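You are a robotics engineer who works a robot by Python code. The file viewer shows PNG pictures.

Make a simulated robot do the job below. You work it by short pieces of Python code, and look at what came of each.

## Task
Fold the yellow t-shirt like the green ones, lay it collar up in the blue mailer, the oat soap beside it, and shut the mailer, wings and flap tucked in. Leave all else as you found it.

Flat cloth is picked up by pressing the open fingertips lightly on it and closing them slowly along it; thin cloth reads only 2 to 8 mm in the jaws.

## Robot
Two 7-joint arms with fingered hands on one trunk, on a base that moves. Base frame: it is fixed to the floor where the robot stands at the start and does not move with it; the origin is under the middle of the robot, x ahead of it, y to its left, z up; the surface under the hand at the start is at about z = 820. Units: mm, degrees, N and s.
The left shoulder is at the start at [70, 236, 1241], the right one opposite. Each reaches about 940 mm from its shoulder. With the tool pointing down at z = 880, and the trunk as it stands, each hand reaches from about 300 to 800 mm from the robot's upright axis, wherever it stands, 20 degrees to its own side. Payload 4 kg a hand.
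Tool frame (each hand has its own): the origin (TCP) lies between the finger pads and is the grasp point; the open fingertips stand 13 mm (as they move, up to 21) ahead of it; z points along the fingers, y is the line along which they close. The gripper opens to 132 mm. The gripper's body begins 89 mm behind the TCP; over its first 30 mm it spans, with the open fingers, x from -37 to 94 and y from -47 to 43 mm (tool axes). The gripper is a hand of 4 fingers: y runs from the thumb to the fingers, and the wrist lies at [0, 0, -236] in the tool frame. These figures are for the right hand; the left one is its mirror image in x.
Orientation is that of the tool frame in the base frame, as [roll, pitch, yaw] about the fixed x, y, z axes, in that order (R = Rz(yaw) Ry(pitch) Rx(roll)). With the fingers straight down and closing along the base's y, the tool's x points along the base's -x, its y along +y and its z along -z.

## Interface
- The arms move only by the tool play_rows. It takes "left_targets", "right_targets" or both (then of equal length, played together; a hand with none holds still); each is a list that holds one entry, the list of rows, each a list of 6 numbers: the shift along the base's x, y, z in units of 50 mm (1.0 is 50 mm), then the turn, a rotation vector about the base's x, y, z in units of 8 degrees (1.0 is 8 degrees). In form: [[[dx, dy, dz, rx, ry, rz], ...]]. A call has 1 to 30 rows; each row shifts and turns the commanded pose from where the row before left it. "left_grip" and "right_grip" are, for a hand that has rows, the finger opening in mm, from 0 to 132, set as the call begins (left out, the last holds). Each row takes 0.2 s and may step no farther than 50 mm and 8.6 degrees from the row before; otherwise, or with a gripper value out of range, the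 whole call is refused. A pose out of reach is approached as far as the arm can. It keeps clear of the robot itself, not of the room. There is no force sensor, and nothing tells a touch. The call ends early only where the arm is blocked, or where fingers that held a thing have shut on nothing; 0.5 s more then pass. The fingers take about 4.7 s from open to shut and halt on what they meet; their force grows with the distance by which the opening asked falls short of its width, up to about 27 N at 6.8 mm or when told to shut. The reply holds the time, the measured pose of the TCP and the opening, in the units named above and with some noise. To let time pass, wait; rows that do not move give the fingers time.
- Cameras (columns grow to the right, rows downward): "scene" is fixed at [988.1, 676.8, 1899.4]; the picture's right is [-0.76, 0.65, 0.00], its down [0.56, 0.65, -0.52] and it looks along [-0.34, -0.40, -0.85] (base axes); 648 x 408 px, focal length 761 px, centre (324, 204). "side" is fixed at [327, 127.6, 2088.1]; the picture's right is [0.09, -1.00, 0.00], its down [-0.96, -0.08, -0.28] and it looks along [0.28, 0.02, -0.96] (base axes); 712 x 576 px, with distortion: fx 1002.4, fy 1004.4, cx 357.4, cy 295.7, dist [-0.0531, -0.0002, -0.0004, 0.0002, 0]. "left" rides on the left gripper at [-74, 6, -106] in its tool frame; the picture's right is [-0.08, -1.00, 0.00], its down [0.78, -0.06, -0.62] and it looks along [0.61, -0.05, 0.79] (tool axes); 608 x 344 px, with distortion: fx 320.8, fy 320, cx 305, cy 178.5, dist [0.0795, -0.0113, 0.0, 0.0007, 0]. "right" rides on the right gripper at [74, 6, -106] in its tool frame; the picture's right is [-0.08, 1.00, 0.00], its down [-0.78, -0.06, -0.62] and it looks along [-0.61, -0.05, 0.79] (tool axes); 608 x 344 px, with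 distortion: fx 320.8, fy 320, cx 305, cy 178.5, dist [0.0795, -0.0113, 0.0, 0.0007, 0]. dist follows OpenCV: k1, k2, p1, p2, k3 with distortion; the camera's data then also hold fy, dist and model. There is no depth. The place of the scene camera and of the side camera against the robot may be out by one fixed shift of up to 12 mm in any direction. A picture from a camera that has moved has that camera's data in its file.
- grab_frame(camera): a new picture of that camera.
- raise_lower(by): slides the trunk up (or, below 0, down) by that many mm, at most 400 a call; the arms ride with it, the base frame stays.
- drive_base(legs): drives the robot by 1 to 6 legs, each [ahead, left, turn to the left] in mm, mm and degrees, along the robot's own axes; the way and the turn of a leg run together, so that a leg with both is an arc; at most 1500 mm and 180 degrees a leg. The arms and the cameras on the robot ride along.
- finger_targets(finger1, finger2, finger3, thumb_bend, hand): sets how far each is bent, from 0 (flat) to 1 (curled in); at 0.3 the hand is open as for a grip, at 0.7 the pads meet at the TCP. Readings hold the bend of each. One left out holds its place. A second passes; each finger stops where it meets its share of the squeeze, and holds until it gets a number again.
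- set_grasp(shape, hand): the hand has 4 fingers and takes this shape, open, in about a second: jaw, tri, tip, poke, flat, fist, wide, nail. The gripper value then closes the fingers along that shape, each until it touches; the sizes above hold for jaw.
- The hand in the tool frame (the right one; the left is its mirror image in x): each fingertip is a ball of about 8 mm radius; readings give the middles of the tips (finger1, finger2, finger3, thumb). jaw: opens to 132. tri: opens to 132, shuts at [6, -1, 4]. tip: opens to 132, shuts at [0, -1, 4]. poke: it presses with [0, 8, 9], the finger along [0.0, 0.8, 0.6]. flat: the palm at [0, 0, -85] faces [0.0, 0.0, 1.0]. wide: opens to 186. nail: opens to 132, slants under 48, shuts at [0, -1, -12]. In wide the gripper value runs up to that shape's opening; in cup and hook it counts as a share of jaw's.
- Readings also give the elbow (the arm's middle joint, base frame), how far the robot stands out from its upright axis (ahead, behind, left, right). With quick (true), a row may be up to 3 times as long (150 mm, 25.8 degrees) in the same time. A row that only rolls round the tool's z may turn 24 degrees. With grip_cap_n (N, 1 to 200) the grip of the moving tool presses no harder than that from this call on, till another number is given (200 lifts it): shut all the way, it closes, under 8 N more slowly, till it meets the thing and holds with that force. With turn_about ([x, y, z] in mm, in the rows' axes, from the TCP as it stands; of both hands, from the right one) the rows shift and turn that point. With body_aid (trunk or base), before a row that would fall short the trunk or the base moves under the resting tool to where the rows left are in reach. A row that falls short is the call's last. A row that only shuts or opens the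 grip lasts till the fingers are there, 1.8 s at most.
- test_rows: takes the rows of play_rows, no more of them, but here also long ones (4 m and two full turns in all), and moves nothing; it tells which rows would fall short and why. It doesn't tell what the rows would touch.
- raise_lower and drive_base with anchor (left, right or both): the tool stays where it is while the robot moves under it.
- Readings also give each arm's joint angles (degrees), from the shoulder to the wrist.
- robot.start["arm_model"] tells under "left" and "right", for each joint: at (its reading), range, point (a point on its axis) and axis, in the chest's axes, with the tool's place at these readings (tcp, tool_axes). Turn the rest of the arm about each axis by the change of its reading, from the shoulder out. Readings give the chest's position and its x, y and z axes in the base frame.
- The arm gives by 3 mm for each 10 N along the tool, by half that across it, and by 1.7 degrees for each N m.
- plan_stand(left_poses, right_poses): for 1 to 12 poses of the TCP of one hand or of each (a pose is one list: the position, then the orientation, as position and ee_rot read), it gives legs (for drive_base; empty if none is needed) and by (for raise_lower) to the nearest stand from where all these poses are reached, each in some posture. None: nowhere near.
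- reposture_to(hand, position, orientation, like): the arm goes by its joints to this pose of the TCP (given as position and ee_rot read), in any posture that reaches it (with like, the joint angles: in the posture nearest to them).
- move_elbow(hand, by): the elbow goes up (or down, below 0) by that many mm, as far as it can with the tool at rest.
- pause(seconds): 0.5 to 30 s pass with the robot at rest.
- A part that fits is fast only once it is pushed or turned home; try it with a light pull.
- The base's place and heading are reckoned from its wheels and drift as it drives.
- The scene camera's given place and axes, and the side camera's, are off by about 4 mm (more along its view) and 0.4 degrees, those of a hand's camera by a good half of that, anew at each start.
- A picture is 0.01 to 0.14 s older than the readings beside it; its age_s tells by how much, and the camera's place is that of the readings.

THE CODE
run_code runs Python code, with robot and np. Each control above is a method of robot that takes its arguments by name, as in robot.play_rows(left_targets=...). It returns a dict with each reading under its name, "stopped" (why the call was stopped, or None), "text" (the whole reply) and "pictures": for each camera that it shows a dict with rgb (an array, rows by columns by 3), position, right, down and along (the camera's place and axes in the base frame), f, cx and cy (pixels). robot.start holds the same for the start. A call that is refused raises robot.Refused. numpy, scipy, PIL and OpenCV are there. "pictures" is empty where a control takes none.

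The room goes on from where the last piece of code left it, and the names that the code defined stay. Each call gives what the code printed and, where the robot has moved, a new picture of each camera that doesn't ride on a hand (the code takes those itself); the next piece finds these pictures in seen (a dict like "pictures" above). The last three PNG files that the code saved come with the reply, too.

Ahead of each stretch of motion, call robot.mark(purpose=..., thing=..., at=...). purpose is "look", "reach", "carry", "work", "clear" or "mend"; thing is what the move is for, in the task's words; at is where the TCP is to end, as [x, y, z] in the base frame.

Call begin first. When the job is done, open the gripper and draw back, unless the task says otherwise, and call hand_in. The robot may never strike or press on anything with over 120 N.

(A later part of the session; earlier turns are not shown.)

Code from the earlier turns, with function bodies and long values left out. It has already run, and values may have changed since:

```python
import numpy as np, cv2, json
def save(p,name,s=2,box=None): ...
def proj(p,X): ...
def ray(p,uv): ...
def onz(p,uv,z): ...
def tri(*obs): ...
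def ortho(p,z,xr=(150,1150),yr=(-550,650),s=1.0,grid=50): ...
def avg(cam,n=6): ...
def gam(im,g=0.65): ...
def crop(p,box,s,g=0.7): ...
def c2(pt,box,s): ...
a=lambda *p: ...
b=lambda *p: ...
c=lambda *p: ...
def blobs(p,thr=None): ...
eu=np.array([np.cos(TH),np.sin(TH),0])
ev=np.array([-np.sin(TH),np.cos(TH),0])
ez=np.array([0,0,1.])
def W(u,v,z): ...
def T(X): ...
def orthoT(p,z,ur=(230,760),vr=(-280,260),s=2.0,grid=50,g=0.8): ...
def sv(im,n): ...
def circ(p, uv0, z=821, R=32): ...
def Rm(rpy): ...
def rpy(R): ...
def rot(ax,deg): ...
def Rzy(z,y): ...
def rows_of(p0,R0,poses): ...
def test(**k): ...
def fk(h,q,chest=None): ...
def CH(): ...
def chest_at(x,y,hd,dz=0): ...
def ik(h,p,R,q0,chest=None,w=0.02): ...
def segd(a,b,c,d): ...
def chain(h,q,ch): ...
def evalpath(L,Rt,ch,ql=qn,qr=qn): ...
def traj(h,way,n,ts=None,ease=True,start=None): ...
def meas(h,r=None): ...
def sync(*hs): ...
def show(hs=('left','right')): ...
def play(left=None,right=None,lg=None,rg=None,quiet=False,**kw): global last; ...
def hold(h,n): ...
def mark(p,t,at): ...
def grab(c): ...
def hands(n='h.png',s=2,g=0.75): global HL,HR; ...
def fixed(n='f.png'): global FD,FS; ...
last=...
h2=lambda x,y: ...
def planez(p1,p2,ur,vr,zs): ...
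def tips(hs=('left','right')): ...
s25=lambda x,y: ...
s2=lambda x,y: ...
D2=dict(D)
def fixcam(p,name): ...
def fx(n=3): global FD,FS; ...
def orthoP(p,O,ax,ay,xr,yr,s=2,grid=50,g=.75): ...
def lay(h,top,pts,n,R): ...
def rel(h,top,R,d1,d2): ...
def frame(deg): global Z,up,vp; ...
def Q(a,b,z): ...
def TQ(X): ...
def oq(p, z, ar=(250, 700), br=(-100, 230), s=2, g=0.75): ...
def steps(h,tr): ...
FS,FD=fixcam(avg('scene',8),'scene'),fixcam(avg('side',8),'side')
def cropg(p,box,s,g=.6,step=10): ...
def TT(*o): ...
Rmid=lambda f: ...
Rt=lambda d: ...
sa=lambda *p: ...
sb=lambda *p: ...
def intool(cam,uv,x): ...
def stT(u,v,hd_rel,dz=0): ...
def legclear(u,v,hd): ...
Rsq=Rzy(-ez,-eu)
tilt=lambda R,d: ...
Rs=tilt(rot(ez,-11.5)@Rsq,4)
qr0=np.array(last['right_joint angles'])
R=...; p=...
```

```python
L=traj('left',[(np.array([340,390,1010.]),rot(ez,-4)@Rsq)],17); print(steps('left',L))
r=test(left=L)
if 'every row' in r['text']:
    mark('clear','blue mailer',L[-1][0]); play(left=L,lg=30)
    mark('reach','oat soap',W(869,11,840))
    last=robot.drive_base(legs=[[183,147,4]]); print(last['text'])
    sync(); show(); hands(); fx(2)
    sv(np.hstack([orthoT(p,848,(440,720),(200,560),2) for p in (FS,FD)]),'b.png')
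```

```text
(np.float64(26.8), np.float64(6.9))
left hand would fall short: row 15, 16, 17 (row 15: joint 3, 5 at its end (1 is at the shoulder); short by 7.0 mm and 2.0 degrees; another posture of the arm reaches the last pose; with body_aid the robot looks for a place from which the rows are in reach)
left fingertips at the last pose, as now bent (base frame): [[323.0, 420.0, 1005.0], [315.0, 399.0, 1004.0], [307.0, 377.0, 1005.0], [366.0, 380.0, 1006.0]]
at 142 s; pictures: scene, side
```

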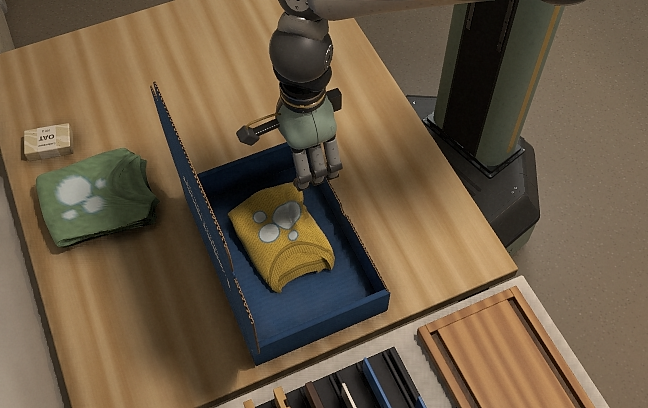

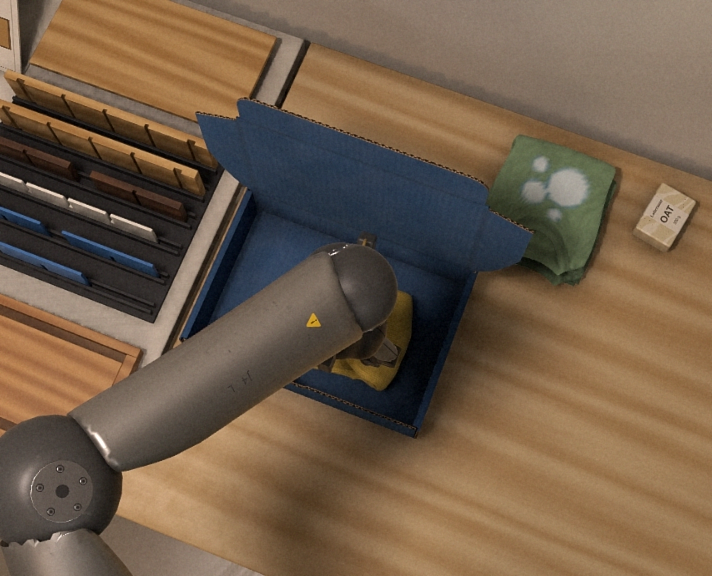

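```python
L=traj('left',[(np.array([410,365,1020.]),rot(ez,-4)@tilt(Rsq,10))],17); print(steps('left',L))
r=test(left=L)
if 'every row' in r['text']:
    mark('clear','blue mailer',L[-1][0]); play(left=L,lg=30)
    mark('reach','oat soap',W(869,11,840))
    last=robot.drive_base(legs=[[183,147,4]]); print(last['text'])
    sync(); show(); hands(); fx(2)
    sv(np.hstack([orthoT(p,848,(440,720),(200,560),2) for p in (FS,FD)]),'b.png')
```

```text
(np.float64(21.5), np.float64(7.0))
every row is in reach
left fingertips at the last pose, as now bent (base frame): [[394.0, 395.0, 1010.0], [387.0, 373.0, 1009.0], [379.0, 352.0, 1010.0], [436.0, 355.0, 1021.0]]
left T [ 293.1  463.9 1019.9] err [-0.4 -0.  -0.1] rot [-0.   0.2 -0.1] open 29.3 bend [0.61, 0.61, 0.61, 0.61] q [ 144.   78. -131.  132.  -84.   11.  -59.]
t 146.4 stopped None chest [3.7, 0.1, 1241.2]
t: 148.8
left_position: [565.4, 548.4, 1019.6]
left_ee_rot: [-170.2, -0.1, -106.2]
left_opening: 29.3
left_shape: jaw
left_bend: [0.61, 0.61, 0.61, 0.61]
left_fingertips: [[-22.7, 22.8, 5.6], [-0.6, 23.1, 4.6], [23.0, 23.1, 5.7], [-0.5, -24.5, 2.6]]
left_joint angles: [144.5, 77.9, -131.4, 131.8, -83.9, 10.6, -58.5]
left_elbow: [285.1, 735.1, 1308.1]
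right_position: [740.9, -240.6, 961.2]
right_ee_rot: [179.7, 0.0, -112.4]
right_opening: 100.0
right_shape: jaw
right_bend: [0.4, 0.4, 0.4, 0.4]
right_fingertips: [[23.5, 58.0, 6.2], [0.5, 57.6, 5.6], [-23.1, 57.4, 4.5], [-0.1, -59.1, 3.8]]
right_joint angles: [123.1, 56.4, -133.7, 92.5, -74.1, 17.0, -32.1]
right_elbow: [475.0, -336.9, 1339.0]
trunk travel left (down, up): [-721.0, 219.0]
robot x, y, heading: [183.8, 154.2, 4.1]
stands out: [600.0, 290.0, 650.0, 590.0]
chest position: [185.8, 156.8, 1241.4]
chest axes: [[0.9976, 0.0689, -0.003], [-0.0689, 0.9976, -0.0002], [0.003, 0.0004, 1.0]]
left T [ 392.3  683.  1019.6] err [0. 0. 0.] rot [0. 0. 0.] open 29.3 bend [0.61, 0.61, 0.61, 0.61] q [ 144.   78. -131.  132.  -84.   11.  -58.]
right T [778.5 -27.1 961.2] err [0. 0. 0.] rot [0. 0. 0.] open 100.0 bend [0.4, 0.4, 0.4, 0.4] q [ 123.   56. -134.   92.  -74.   17.  -32.]
t 148.8 stopped None chest [185.8, 156.8, 1241.4]
at 149 s; pictures: scene, side, h.png, b.png
```

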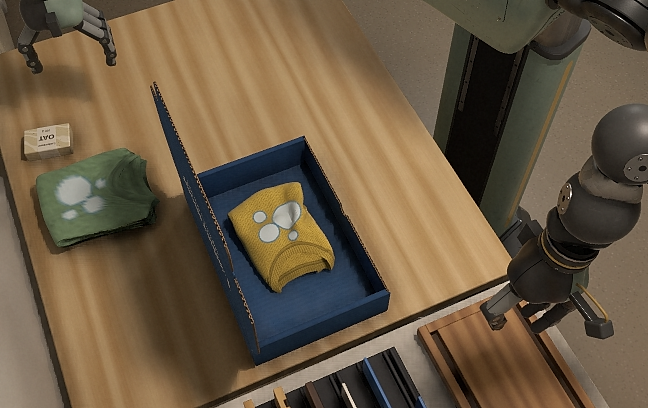

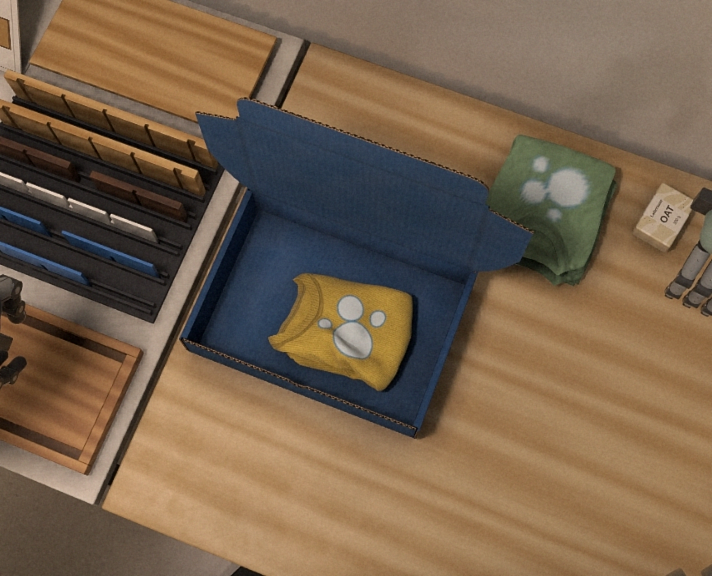

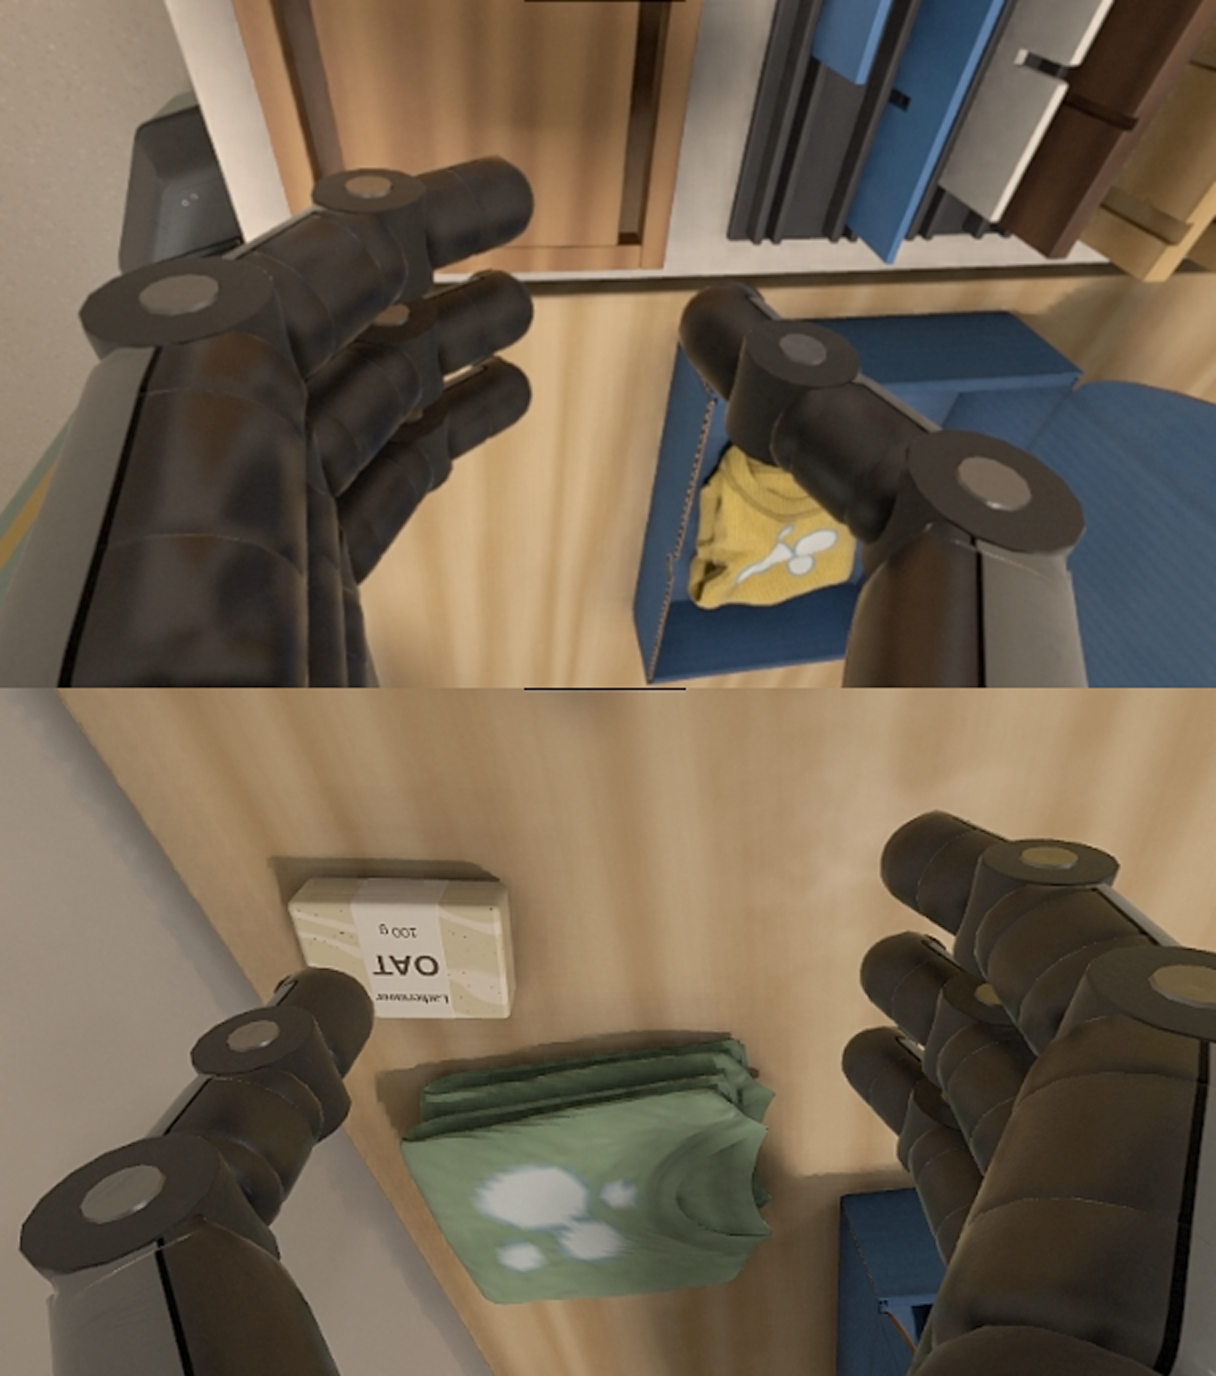

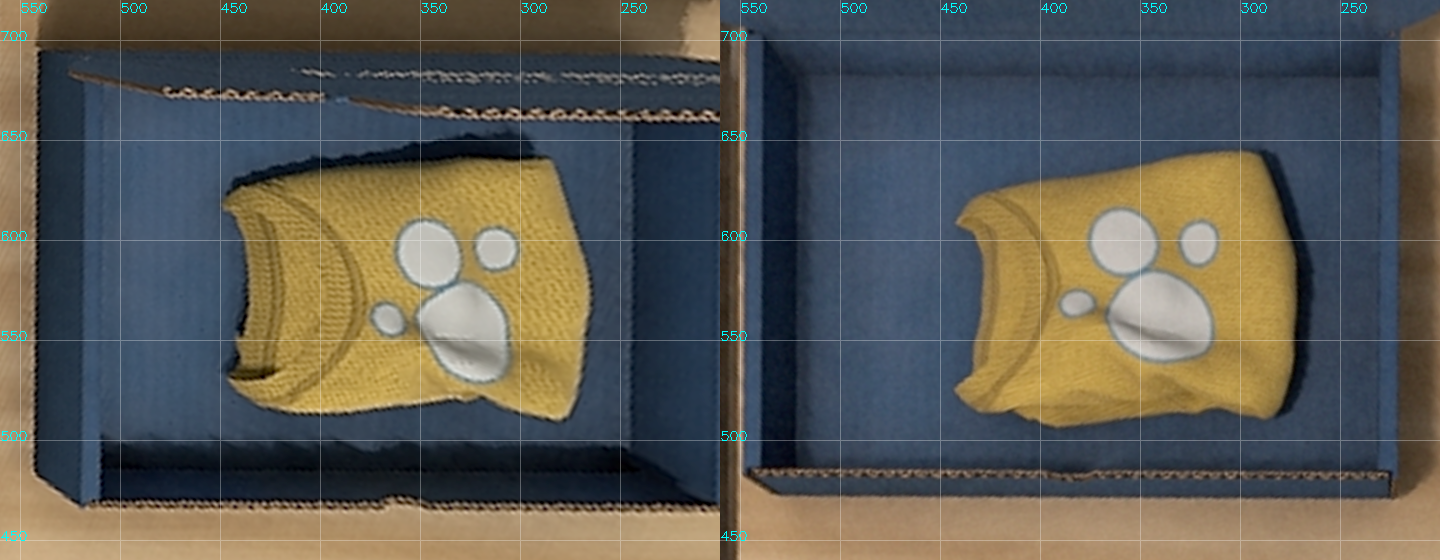

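```python
o2=lambda p,x,y,z=848:proj(p,W(720-y/2,560-(x%720)/2,z))
for n,a_,b_ in [('medium',(428,253),(1122,241)),('small low',(496,248),(1198,244)),('small top',(388,319),(1076,303)),('big',(468,333),(1162,317)),('tip far',(223,205),(957,222)),('tip near',(227,378),(955,388)),('neck',(363,300),(1058,290)),('corner far',(552,160),(1260,155)),('corner near',(567,420),(1277,415))]:
    print(n,TT((FS,o2(FS,*a_)),(FD,o2(FD,*b_))))
for z in (845,848,851): print(z,[T(onz(HR,h2(*p),z)).round(1)[:2].tolist() for p in [(289,903),(506,908),(513,1018)]])
print([T(onz(HR,h2(*p),821)).round(1)[:2].tolist() for p in [(307,878),(505,881),(841,1196)]])
```

```text
medium (array([595.5, 356.5, 866.1]), array([1., 1.]))
small low (array([596.4, 319.3, 859. ]), array([1.5, 1.5]))
small top (array([563.9, 378.5, 870.6]), array([1., 1.]))
big (array([557.1, 337. , 867.4]), array([0.2, 0.2]))
tip far (array([614.2, 443.1, 833.9]), array([1.6, 1.6]))
tip near (array([528.4, 443.3, 839.9]), array([0.9, 0.9]))
neck (array([571.9, 388. , 864.9]), array([1.3, 1.3]))
corner far (array([640.5, 289.2, 856.2]), array([0.5, 0.5]))
corner near (array([511.4, 280.9, 855. ]), array([0.3, 0.3]))
845 [[900.8, -16.1], [823.5, 0.1], [835.2, 49.5]]
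848 [[899.0, -17.2], [822.7, -1.3], [834.3, 47.5]]
851 [[897.2, -18.4], [821.9, -2.6], [833.4, 45.5]]
[[903.2, -15.9], [826.7, -0.7], [688.8, 227.3]]
at 149 s; pictures: none, as the robot has not moved
```

```python
L=traj('left',[(W(500,500,975),tilt(Rsq,4)),(W(562,375,915),Rsq),(W(566,368,884),Rsq)],17)
R_=traj('right',[(W(850,8,925),Rs),(W(864,14,885),Rs)],17)
r=test(left=L+[(W(566,368,850),Rsq)],right=R_+[(W(866,15,840),Rs)])
if 'every row' in r['text']:
    mark('reach','yellow t-shirt',W(566,368,850))
    play(left=L,right=R_,lg=44,rg=96); hands()
    for z in (846,849): print(z,[T(onz(HR,h2(*p),z)).round(1)[:2].tolist() for p in []])
    sv(np.hstack([orthoT(HR,848,(790,960),(-70,120),4,10),orthoT(HL,864,(480,650),(280,470),4,10)]),'b.png')
```

```text
every row is in reach
left fingertips at the last pose, as now bent (base frame): [[630.0, 226.0, 844.0], [624.0, 204.0, 845.0], [617.0, 182.0, 844.0], [669.0, 191.0, 847.0]]
right fingertips at the last pose, as now bent (base frame): [[775.0, -219.0, 829.0], [786.0, -199.0, 829.0], [796.0, -178.0, 830.0], [889.0, -252.0, 840.0]]
left T [566.2 367.6 884.1] err [ 0.2 -0.4  0.1] rot [ 0.1 -0.3 -0. ] open 43.2 bend [0.57, 0.57, 0.57, 0.57] q [ 108.    8. -120.  104.  -60.   10.  -16.]
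right T [864.9  12.7 884.3] err [ 0.9 -1.3 -0.7] rot [0.  0.2 0.1] open 94.8 bend [0.41, 0.41, 0.41, 0.42] q [ 103.   44. -125.   70.  -66.   14.  -32.]
t 153.3 stopped None chest [187.3, 154.8, 1242.2]
846 []
849 []
at 153 s; pictures: scene, side, h.png, b.png
```

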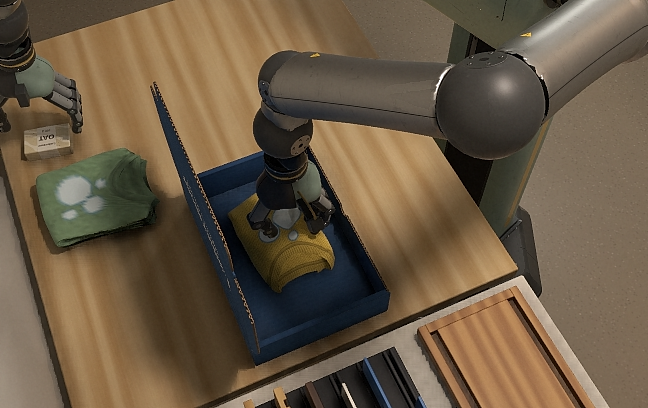

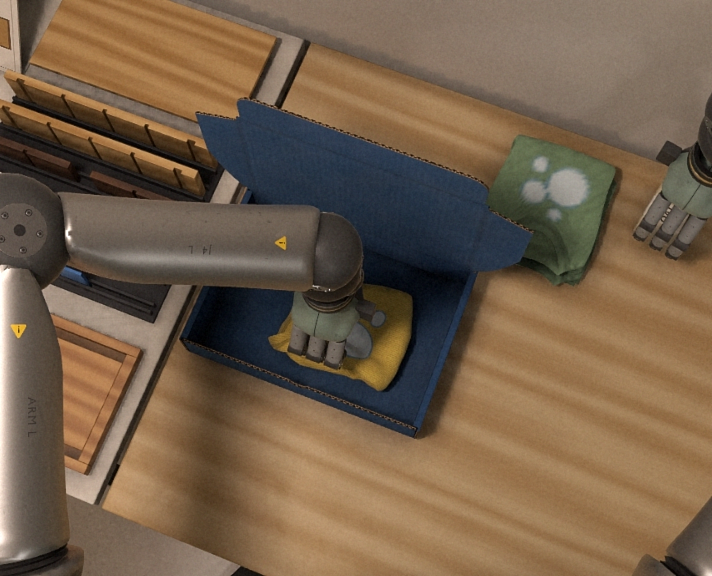

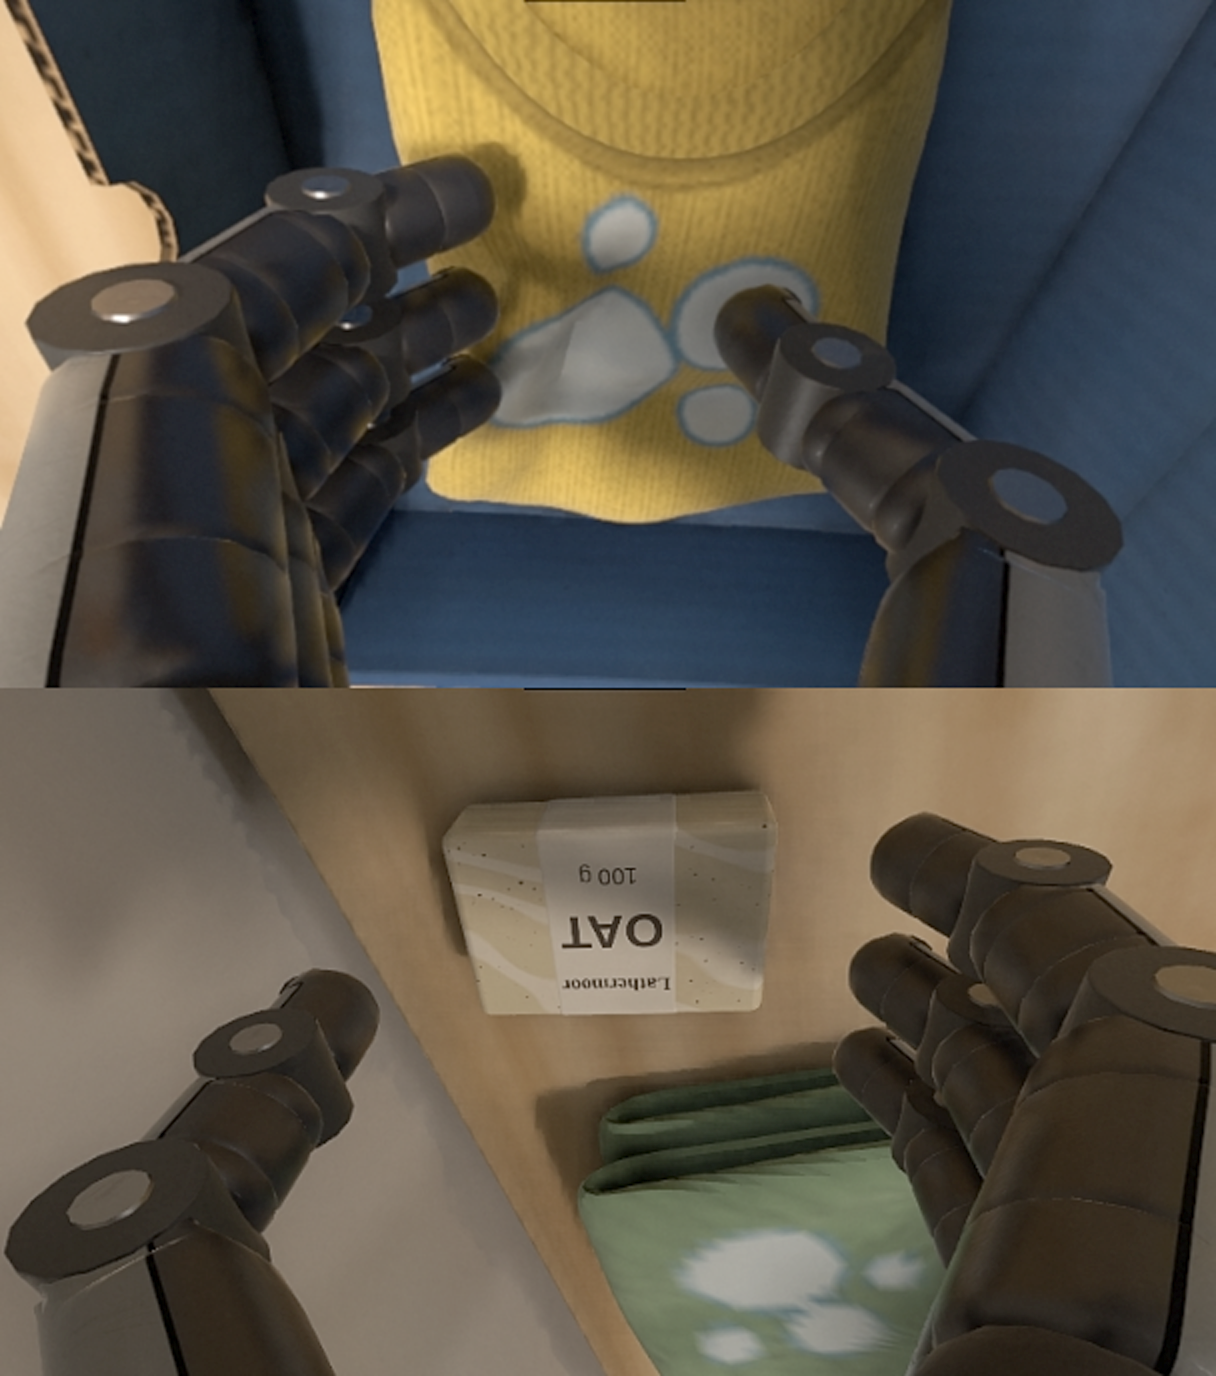

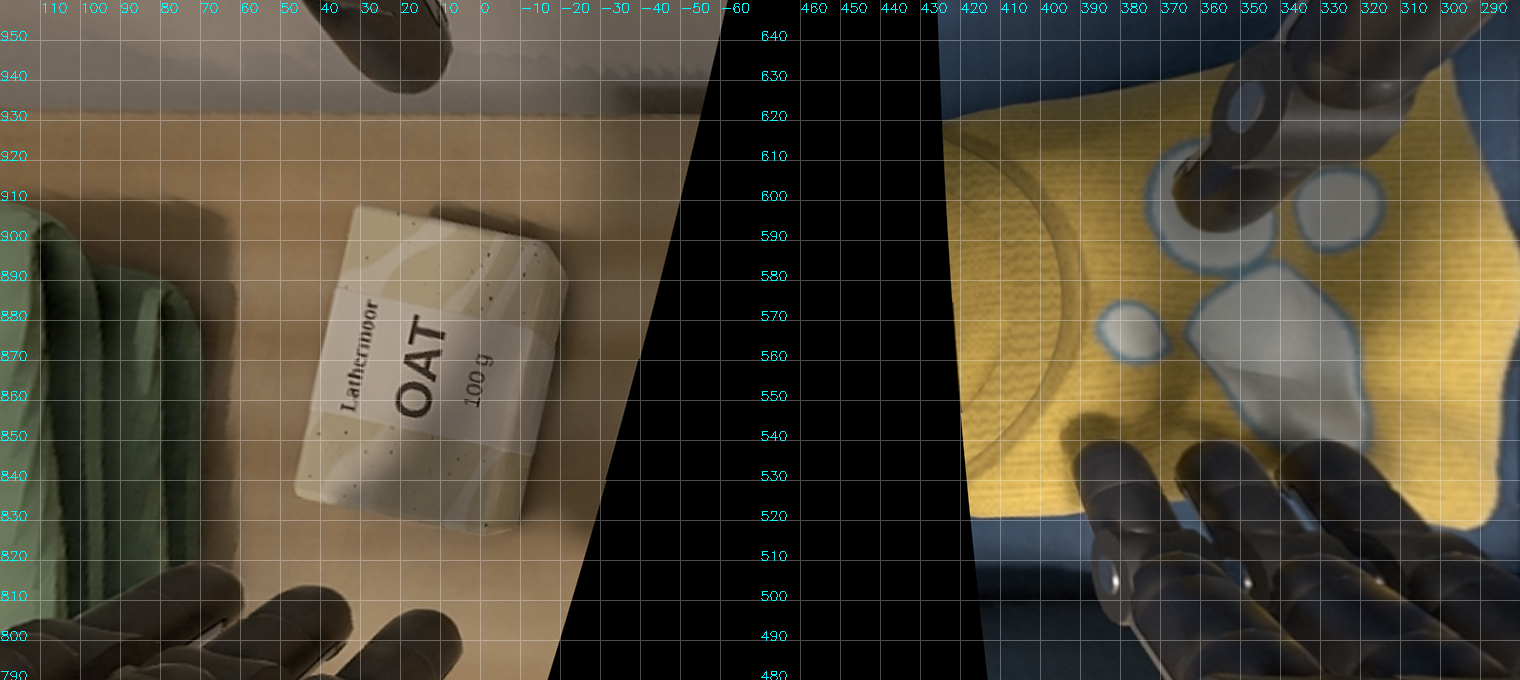

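```python
mark('work','yellow t-shirt',W(575,366,850))
play(left=traj('left',[(W(575,366,872),Rsq),(W(575,366,850),Rsq)],8),right=traj('right',[(W(866.5,17,862),Rs),(W(866.5,17,840.5),Rs)],8))
hands('h1.png')
mark('reach','oat soap',W(866.5,17,840.5))
play(left=hold('left',7),right=hold('right',7),lg=58,rg=70,grip_cap_n=12); tips(); hands()
```

```text
left T [575.1 366.3 851.2] err [0.1 0.3 1.2] rot [ 0.1 -0.2 -0. ] open 43.2 bend [0.57, 0.57, 0.57, 0.57] q [ 104.    6. -122.  100.  -58.    8.  -18.]
right T [867.1  16.  839.6] err [ 0.6 -1.  -0.9] rot [0.1 0.2 0. ] open 94.8 bend [0.41, 0.41, 0.41, 0.42] q [  98.   43. -125.   67.  -62.   13.  -32.]
t 155.4 stopped None chest [187.2, 154.8, 1242.2]
left T [575.  366.2 850.9] err [0.  0.2 0.9] rot [ 0.2 -0.3 -0. ] open 42.0 bend [0.57, 0.59, 0.57, 0.57] q [ 104.    6. -122.  100.  -58.    8.  -18.]
right T [867.1  15.8 839.7] err [ 0.6 -1.2 -0.8] rot [ 0.   0.2 -0. ] open 73.4 bend [0.48, 0.48, 0.48, 0.48] q [  98.   42. -125.   67.  -62.   13.  -32.]
t 158.6 stopped None chest [187.3, 154.7, 1242.2]
left [[-22.5, 29.0, 4.9], [0.1, 26.8, 4.4], [22.8, 30.1, 5.2], [-0.2, -29.6, 3.3]]
right [[23.1, 45.2, 4.8], [-0.2, 43.7, 5.3], [-23.2, 44.5, 5.8], [0.4, -46.5, 3.8]]
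at 159 s; pictures: scene, side, h1.png, h.png
```

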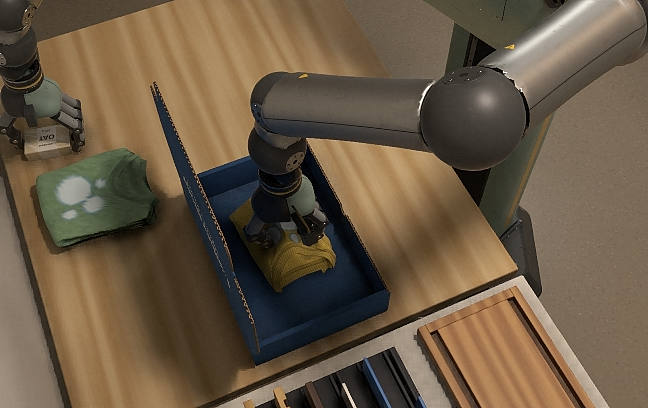

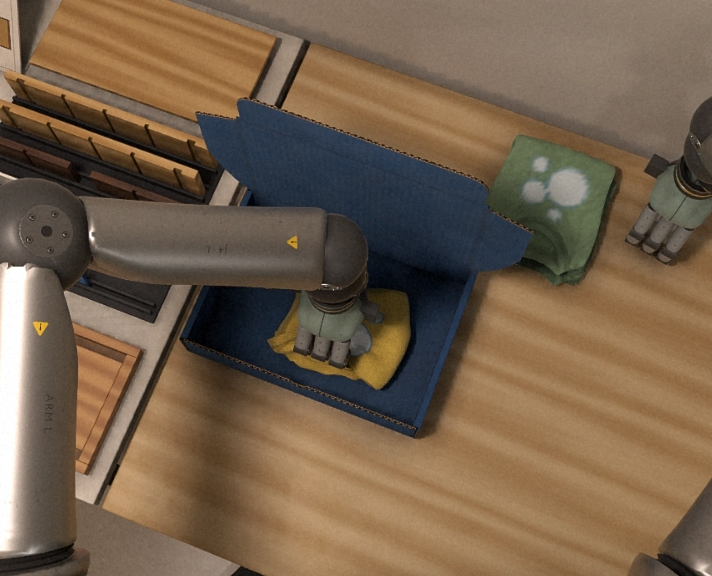

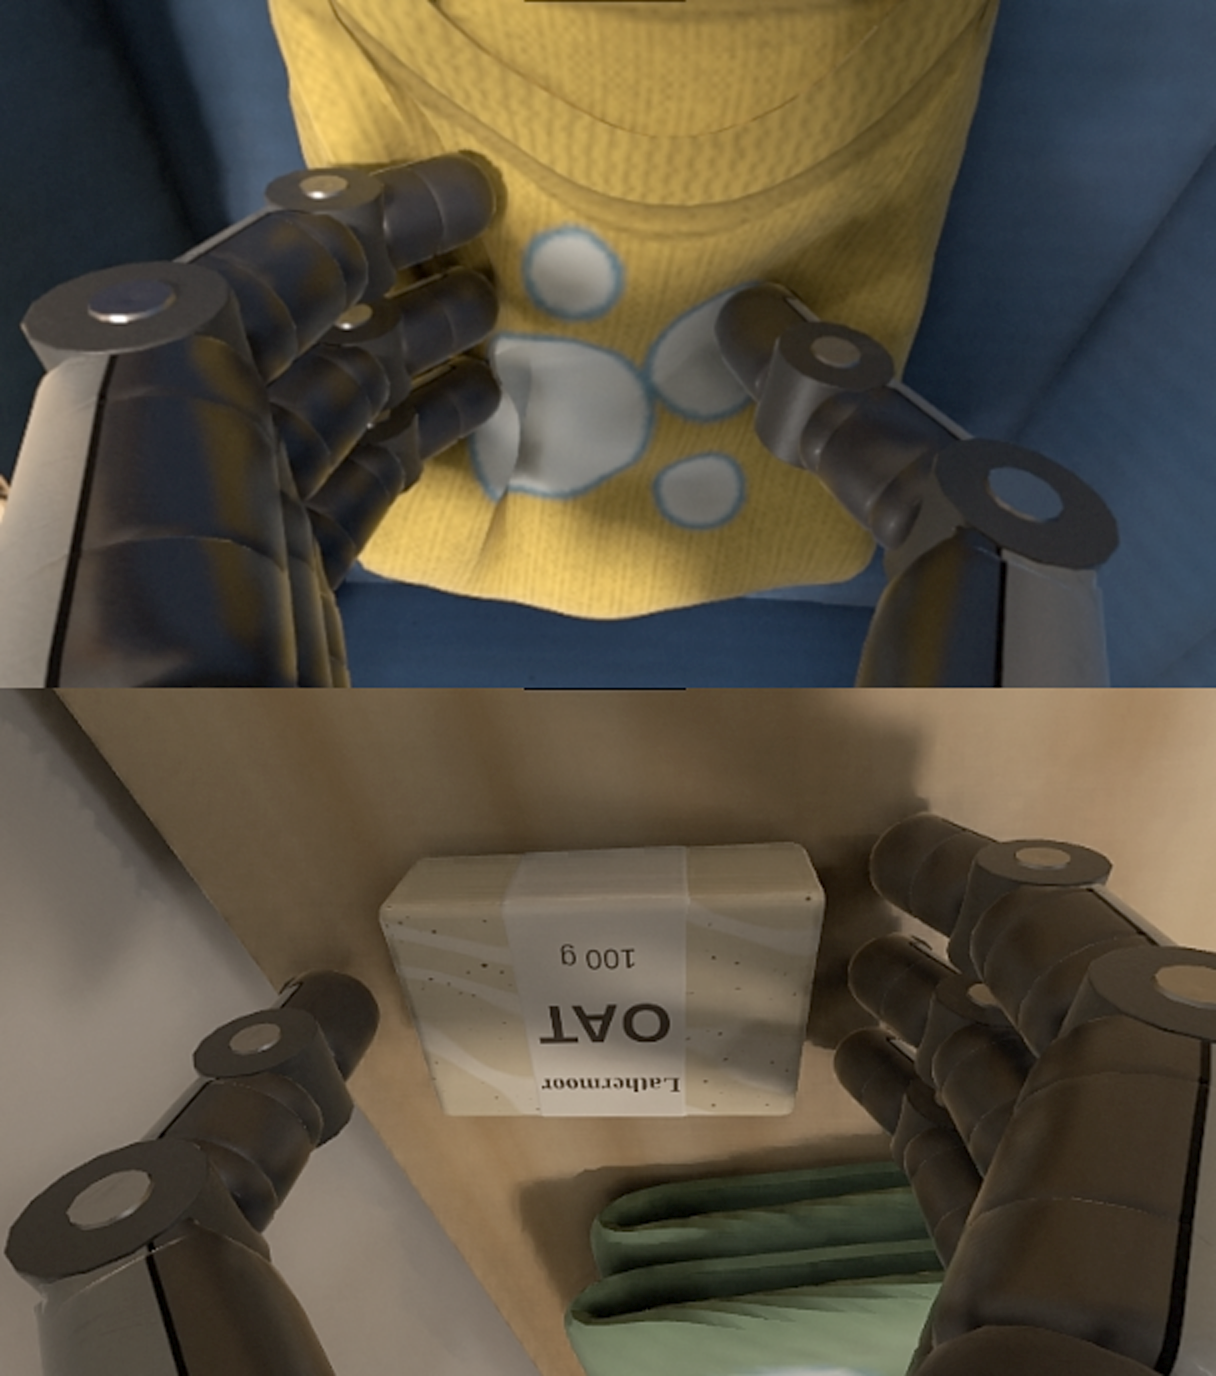

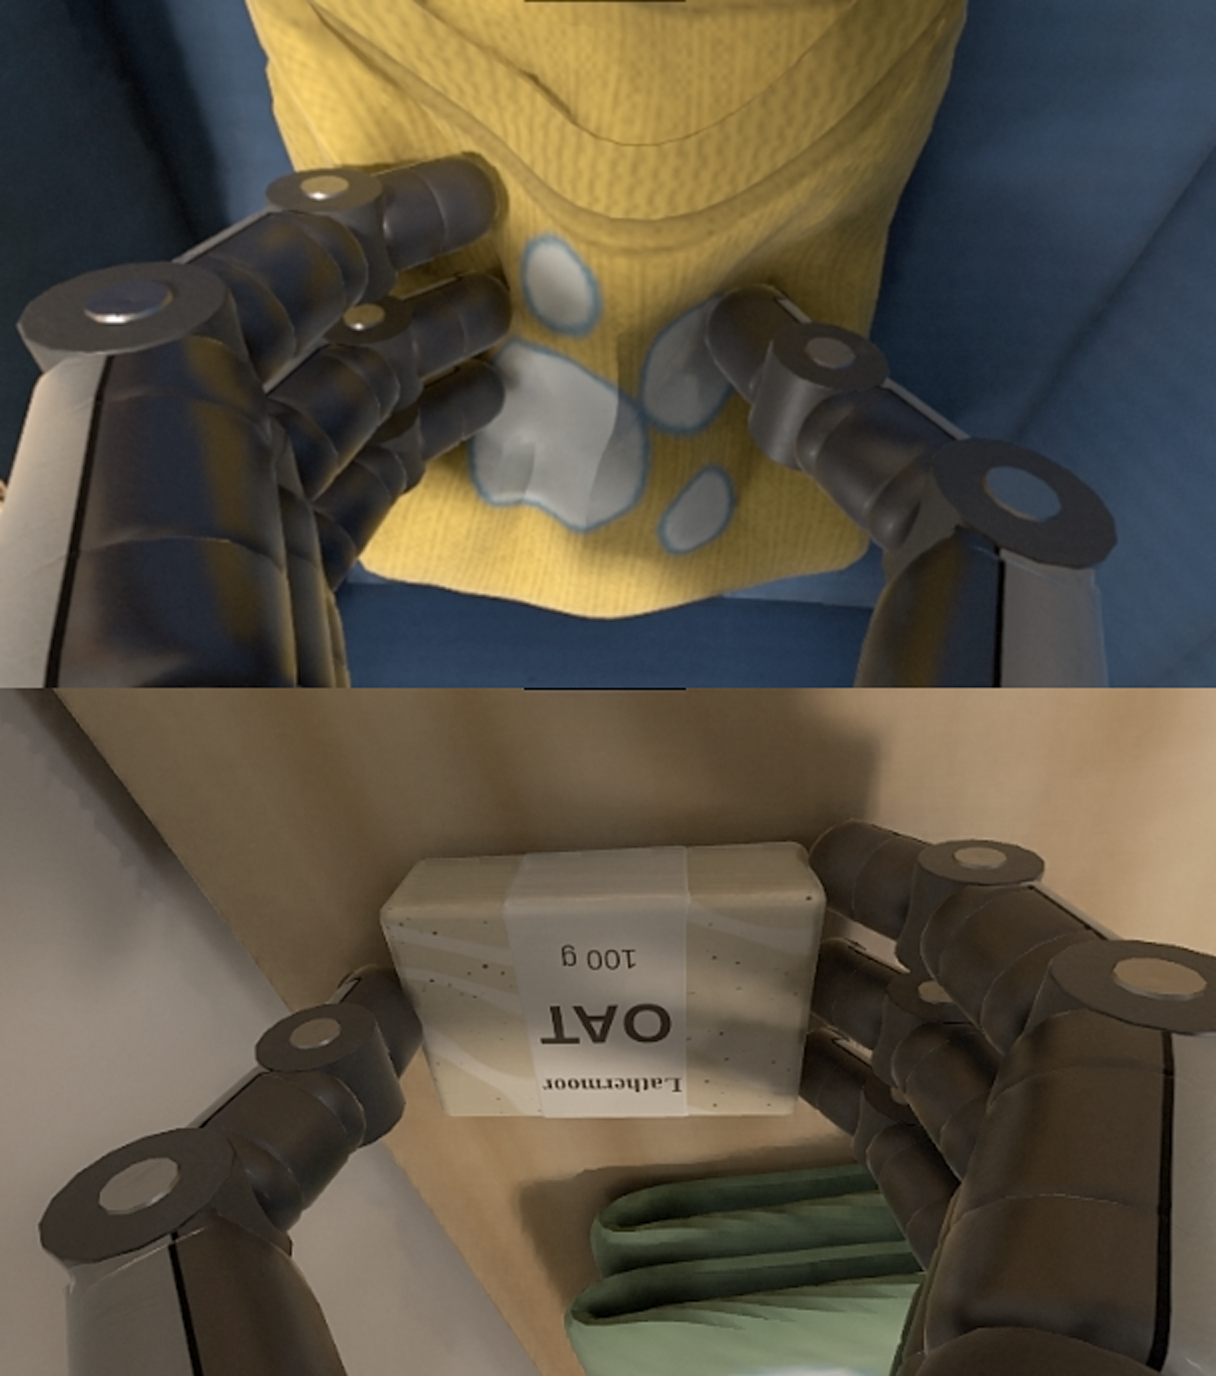

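```python
print(last['text'])
mark('mend','yellow t-shirt',W(575,366,850))
play(left=hold('left',6),lg=66,grip_cap_n=200); tips(); hands()
```

```text
t: 158.6
left_position: [653.7, 193.5, 850.9]
left_ee_rot: [-179.8, 0.3, -106.0]
left_opening: 42.0
left_shape: jaw
left_bend: [0.57, 0.59, 0.57, 0.57]
left_fingertips: [[-22.5, 29.0, 4.9], [0.1, 26.8, 4.4], [22.8, 30.1, 5.2], [-0.2, -29.6, 3.3]]
left_joint angles: [103.9, 6.0, -122.0, 99.8, -57.9, 8.2, -17.6]
left_elbow: [576.1, 428.9, 1310.1]
right_position: [837.9, -223.8, 839.7]
right_ee_rot: [-176.2, -0.1, -117.5]
right_opening: 73.4
right_shape: jaw
right_bend: [0.48, 0.48, 0.48, 0.48]
right_fingertips: [[23.1, 45.2, 4.8], [-0.2, 43.7, 5.3], [-23.2, 44.5, 5.8], [0.4, -46.5, 3.8]]
right_joint angles: [97.7, 42.5, -124.7, 67.1, -62.3, 13.0, -31.5]
right_elbow: [554.9, -271.1, 1261.1]
left joints allow a turn about the tool's z of: [170.0, -200.0]
right joints allow a turn about the tool's z of: [220.0, -150.0]
trunk travel left (down, up): [-721.0, 219.0]
robot x, y, heading: [183.7, 154.1, 4.1]
stands out: [700.0, 290.0, 310.0, 530.0]
chest position: [187.3, 154.7, 1242.2]
chest axes: [[0.9976, 0.0687, -0.0041], [-0.0687, 0.9976, 0.0014], [0.0042, -0.0011, 1.0]]
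left T [575.2 366.1 850.8] err [0.2 0.1 0.8] rot [ 0.2 -0.3 -0. ] open 51.3 bend [0.55, 0.55, 0.53, 0.54] q [ 104.    6. -122.  100.  -58.    8.  -18.]
t 162.2 stopped None chest [187.4, 154.7, 1242.2]
left [[-23.6, 32.8, 4.6], [-0.5, 32.5, 4.6], [23.8, 35.1, 4.5], [0.5, -35.3, 3.9]]
right [[23.1, 45.2, 4.8], [-0.2, 43.7, 5.3], [-23.2, 44.5, 5.8], [0.4, -46.5, 3.8]]
at 163 s; pictures: scene, side, h.png
```

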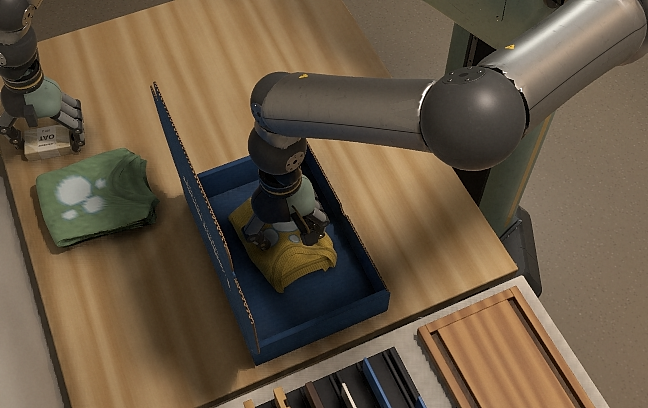

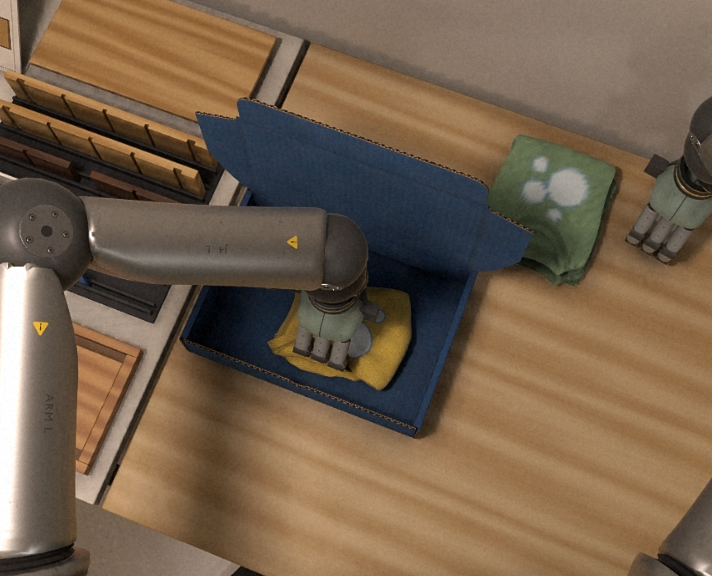

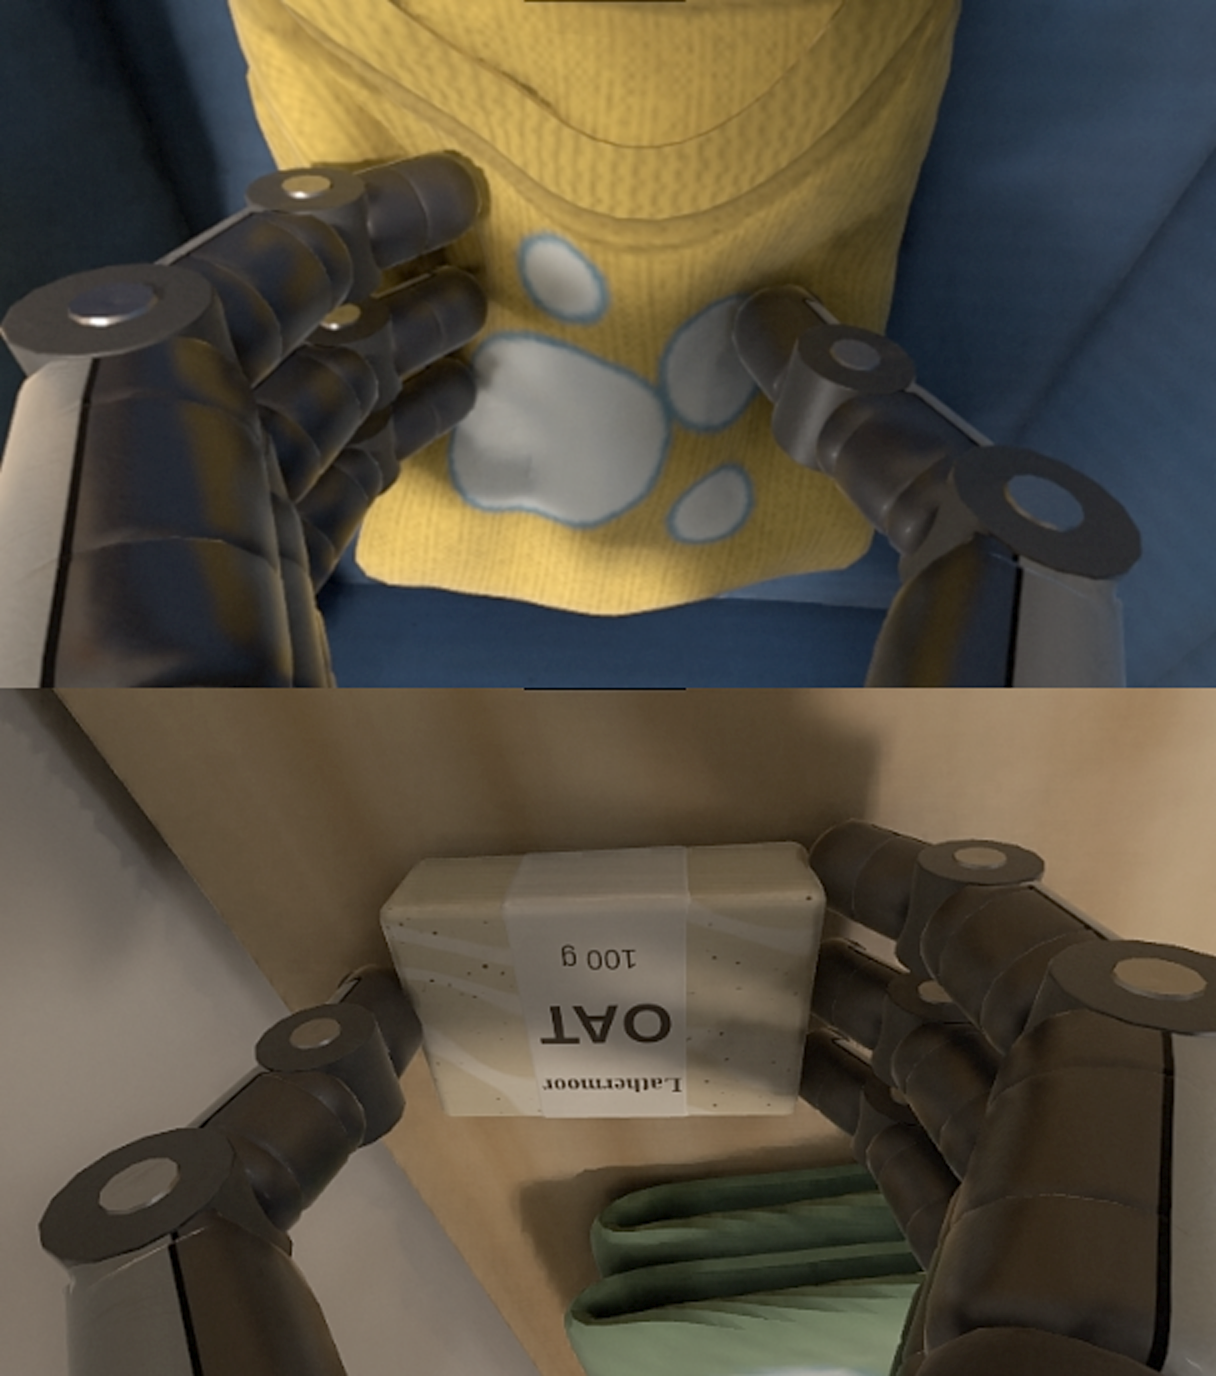

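```python
Rs2=tilt(Rsq,4)
L=traj('left',[(W(575,368,900),Rsq),(W(540,450,975),tilt(Rsq,4)),(W(450,630,1030),tilt(Rsq,10)),(W(430,670,1040),tilt(Rsq,12))],26,ts=[.2,.45,.8,1])
R_=traj('right',[(W(860,17,890),Rs),(W(740,25,935),rot(ez,4)@Rs),(W(610,90,945),rot(ez,8)@Rs),(W(572,230,945),Rs2)],26,ts=[.2,.45,.72,1])
print(steps('left',L),steps('right',R_))
r=test(left=L+[L[-1]]*2,right=R_+[(W(575,489,925),Rs2),(W(575,489,843),Rs2)])
if 'every row' in r['text']:
    mark('carry','oat soap',W(575,489,843))
    play(left=L,right=R_); tips(['right']); hands(); fx(2)
    sv(np.hstack([orthoT(p,848,(440,720),(200,560),2) for p in (FS,FD,HR)]),'b.png')
```

```text
(np.float64(36.1), np.float64(0.9)) (np.float64(32.7), np.float64(0.8))
every row is in reach
left fingertips at the last pose, as now bent (base frame): [[576.0, 556.0, 1029.0], [569.0, 533.0, 1029.0], [560.0, 512.0, 1028.0], [632.0, 515.0, 1044.0]]
right fingertips at the last pose, as now bent (base frame): [[638.0, 301.0, 835.0], [646.0, 323.0, 835.0], [651.0, 345.0, 834.0], [732.0, 298.0, 842.0]]
left T [ 430.6  669.7 1039.8] err [ 0.6 -0.3 -0.2] rot [ 0.2  0.2 -0.2] open 65.0 bend [0.5, 0.5, 0.5, 0.5] q [ 143.   71. -129.  129.  -79.   12.  -54.]
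right T [572.4 229.6 944.4] err [ 0.4 -0.4 -0.6] rot [ 0.2 -0.3 -0.1] open 73.4 bend [0.48, 0.48, 0.48, 0.48] q [ 113.   30. -113.  127.  -71.    5.   24.]
t 173.6 stopped None chest [185.6, 157.5, 1241.4]
right [[23.6, 45.5, 6.6], [-0.2, 43.7, 5.3], [-23.2, 44.5, 5.8], [0.4, -46.5, 3.8]]
at 174 s; pictures: scene, side, h.png
```

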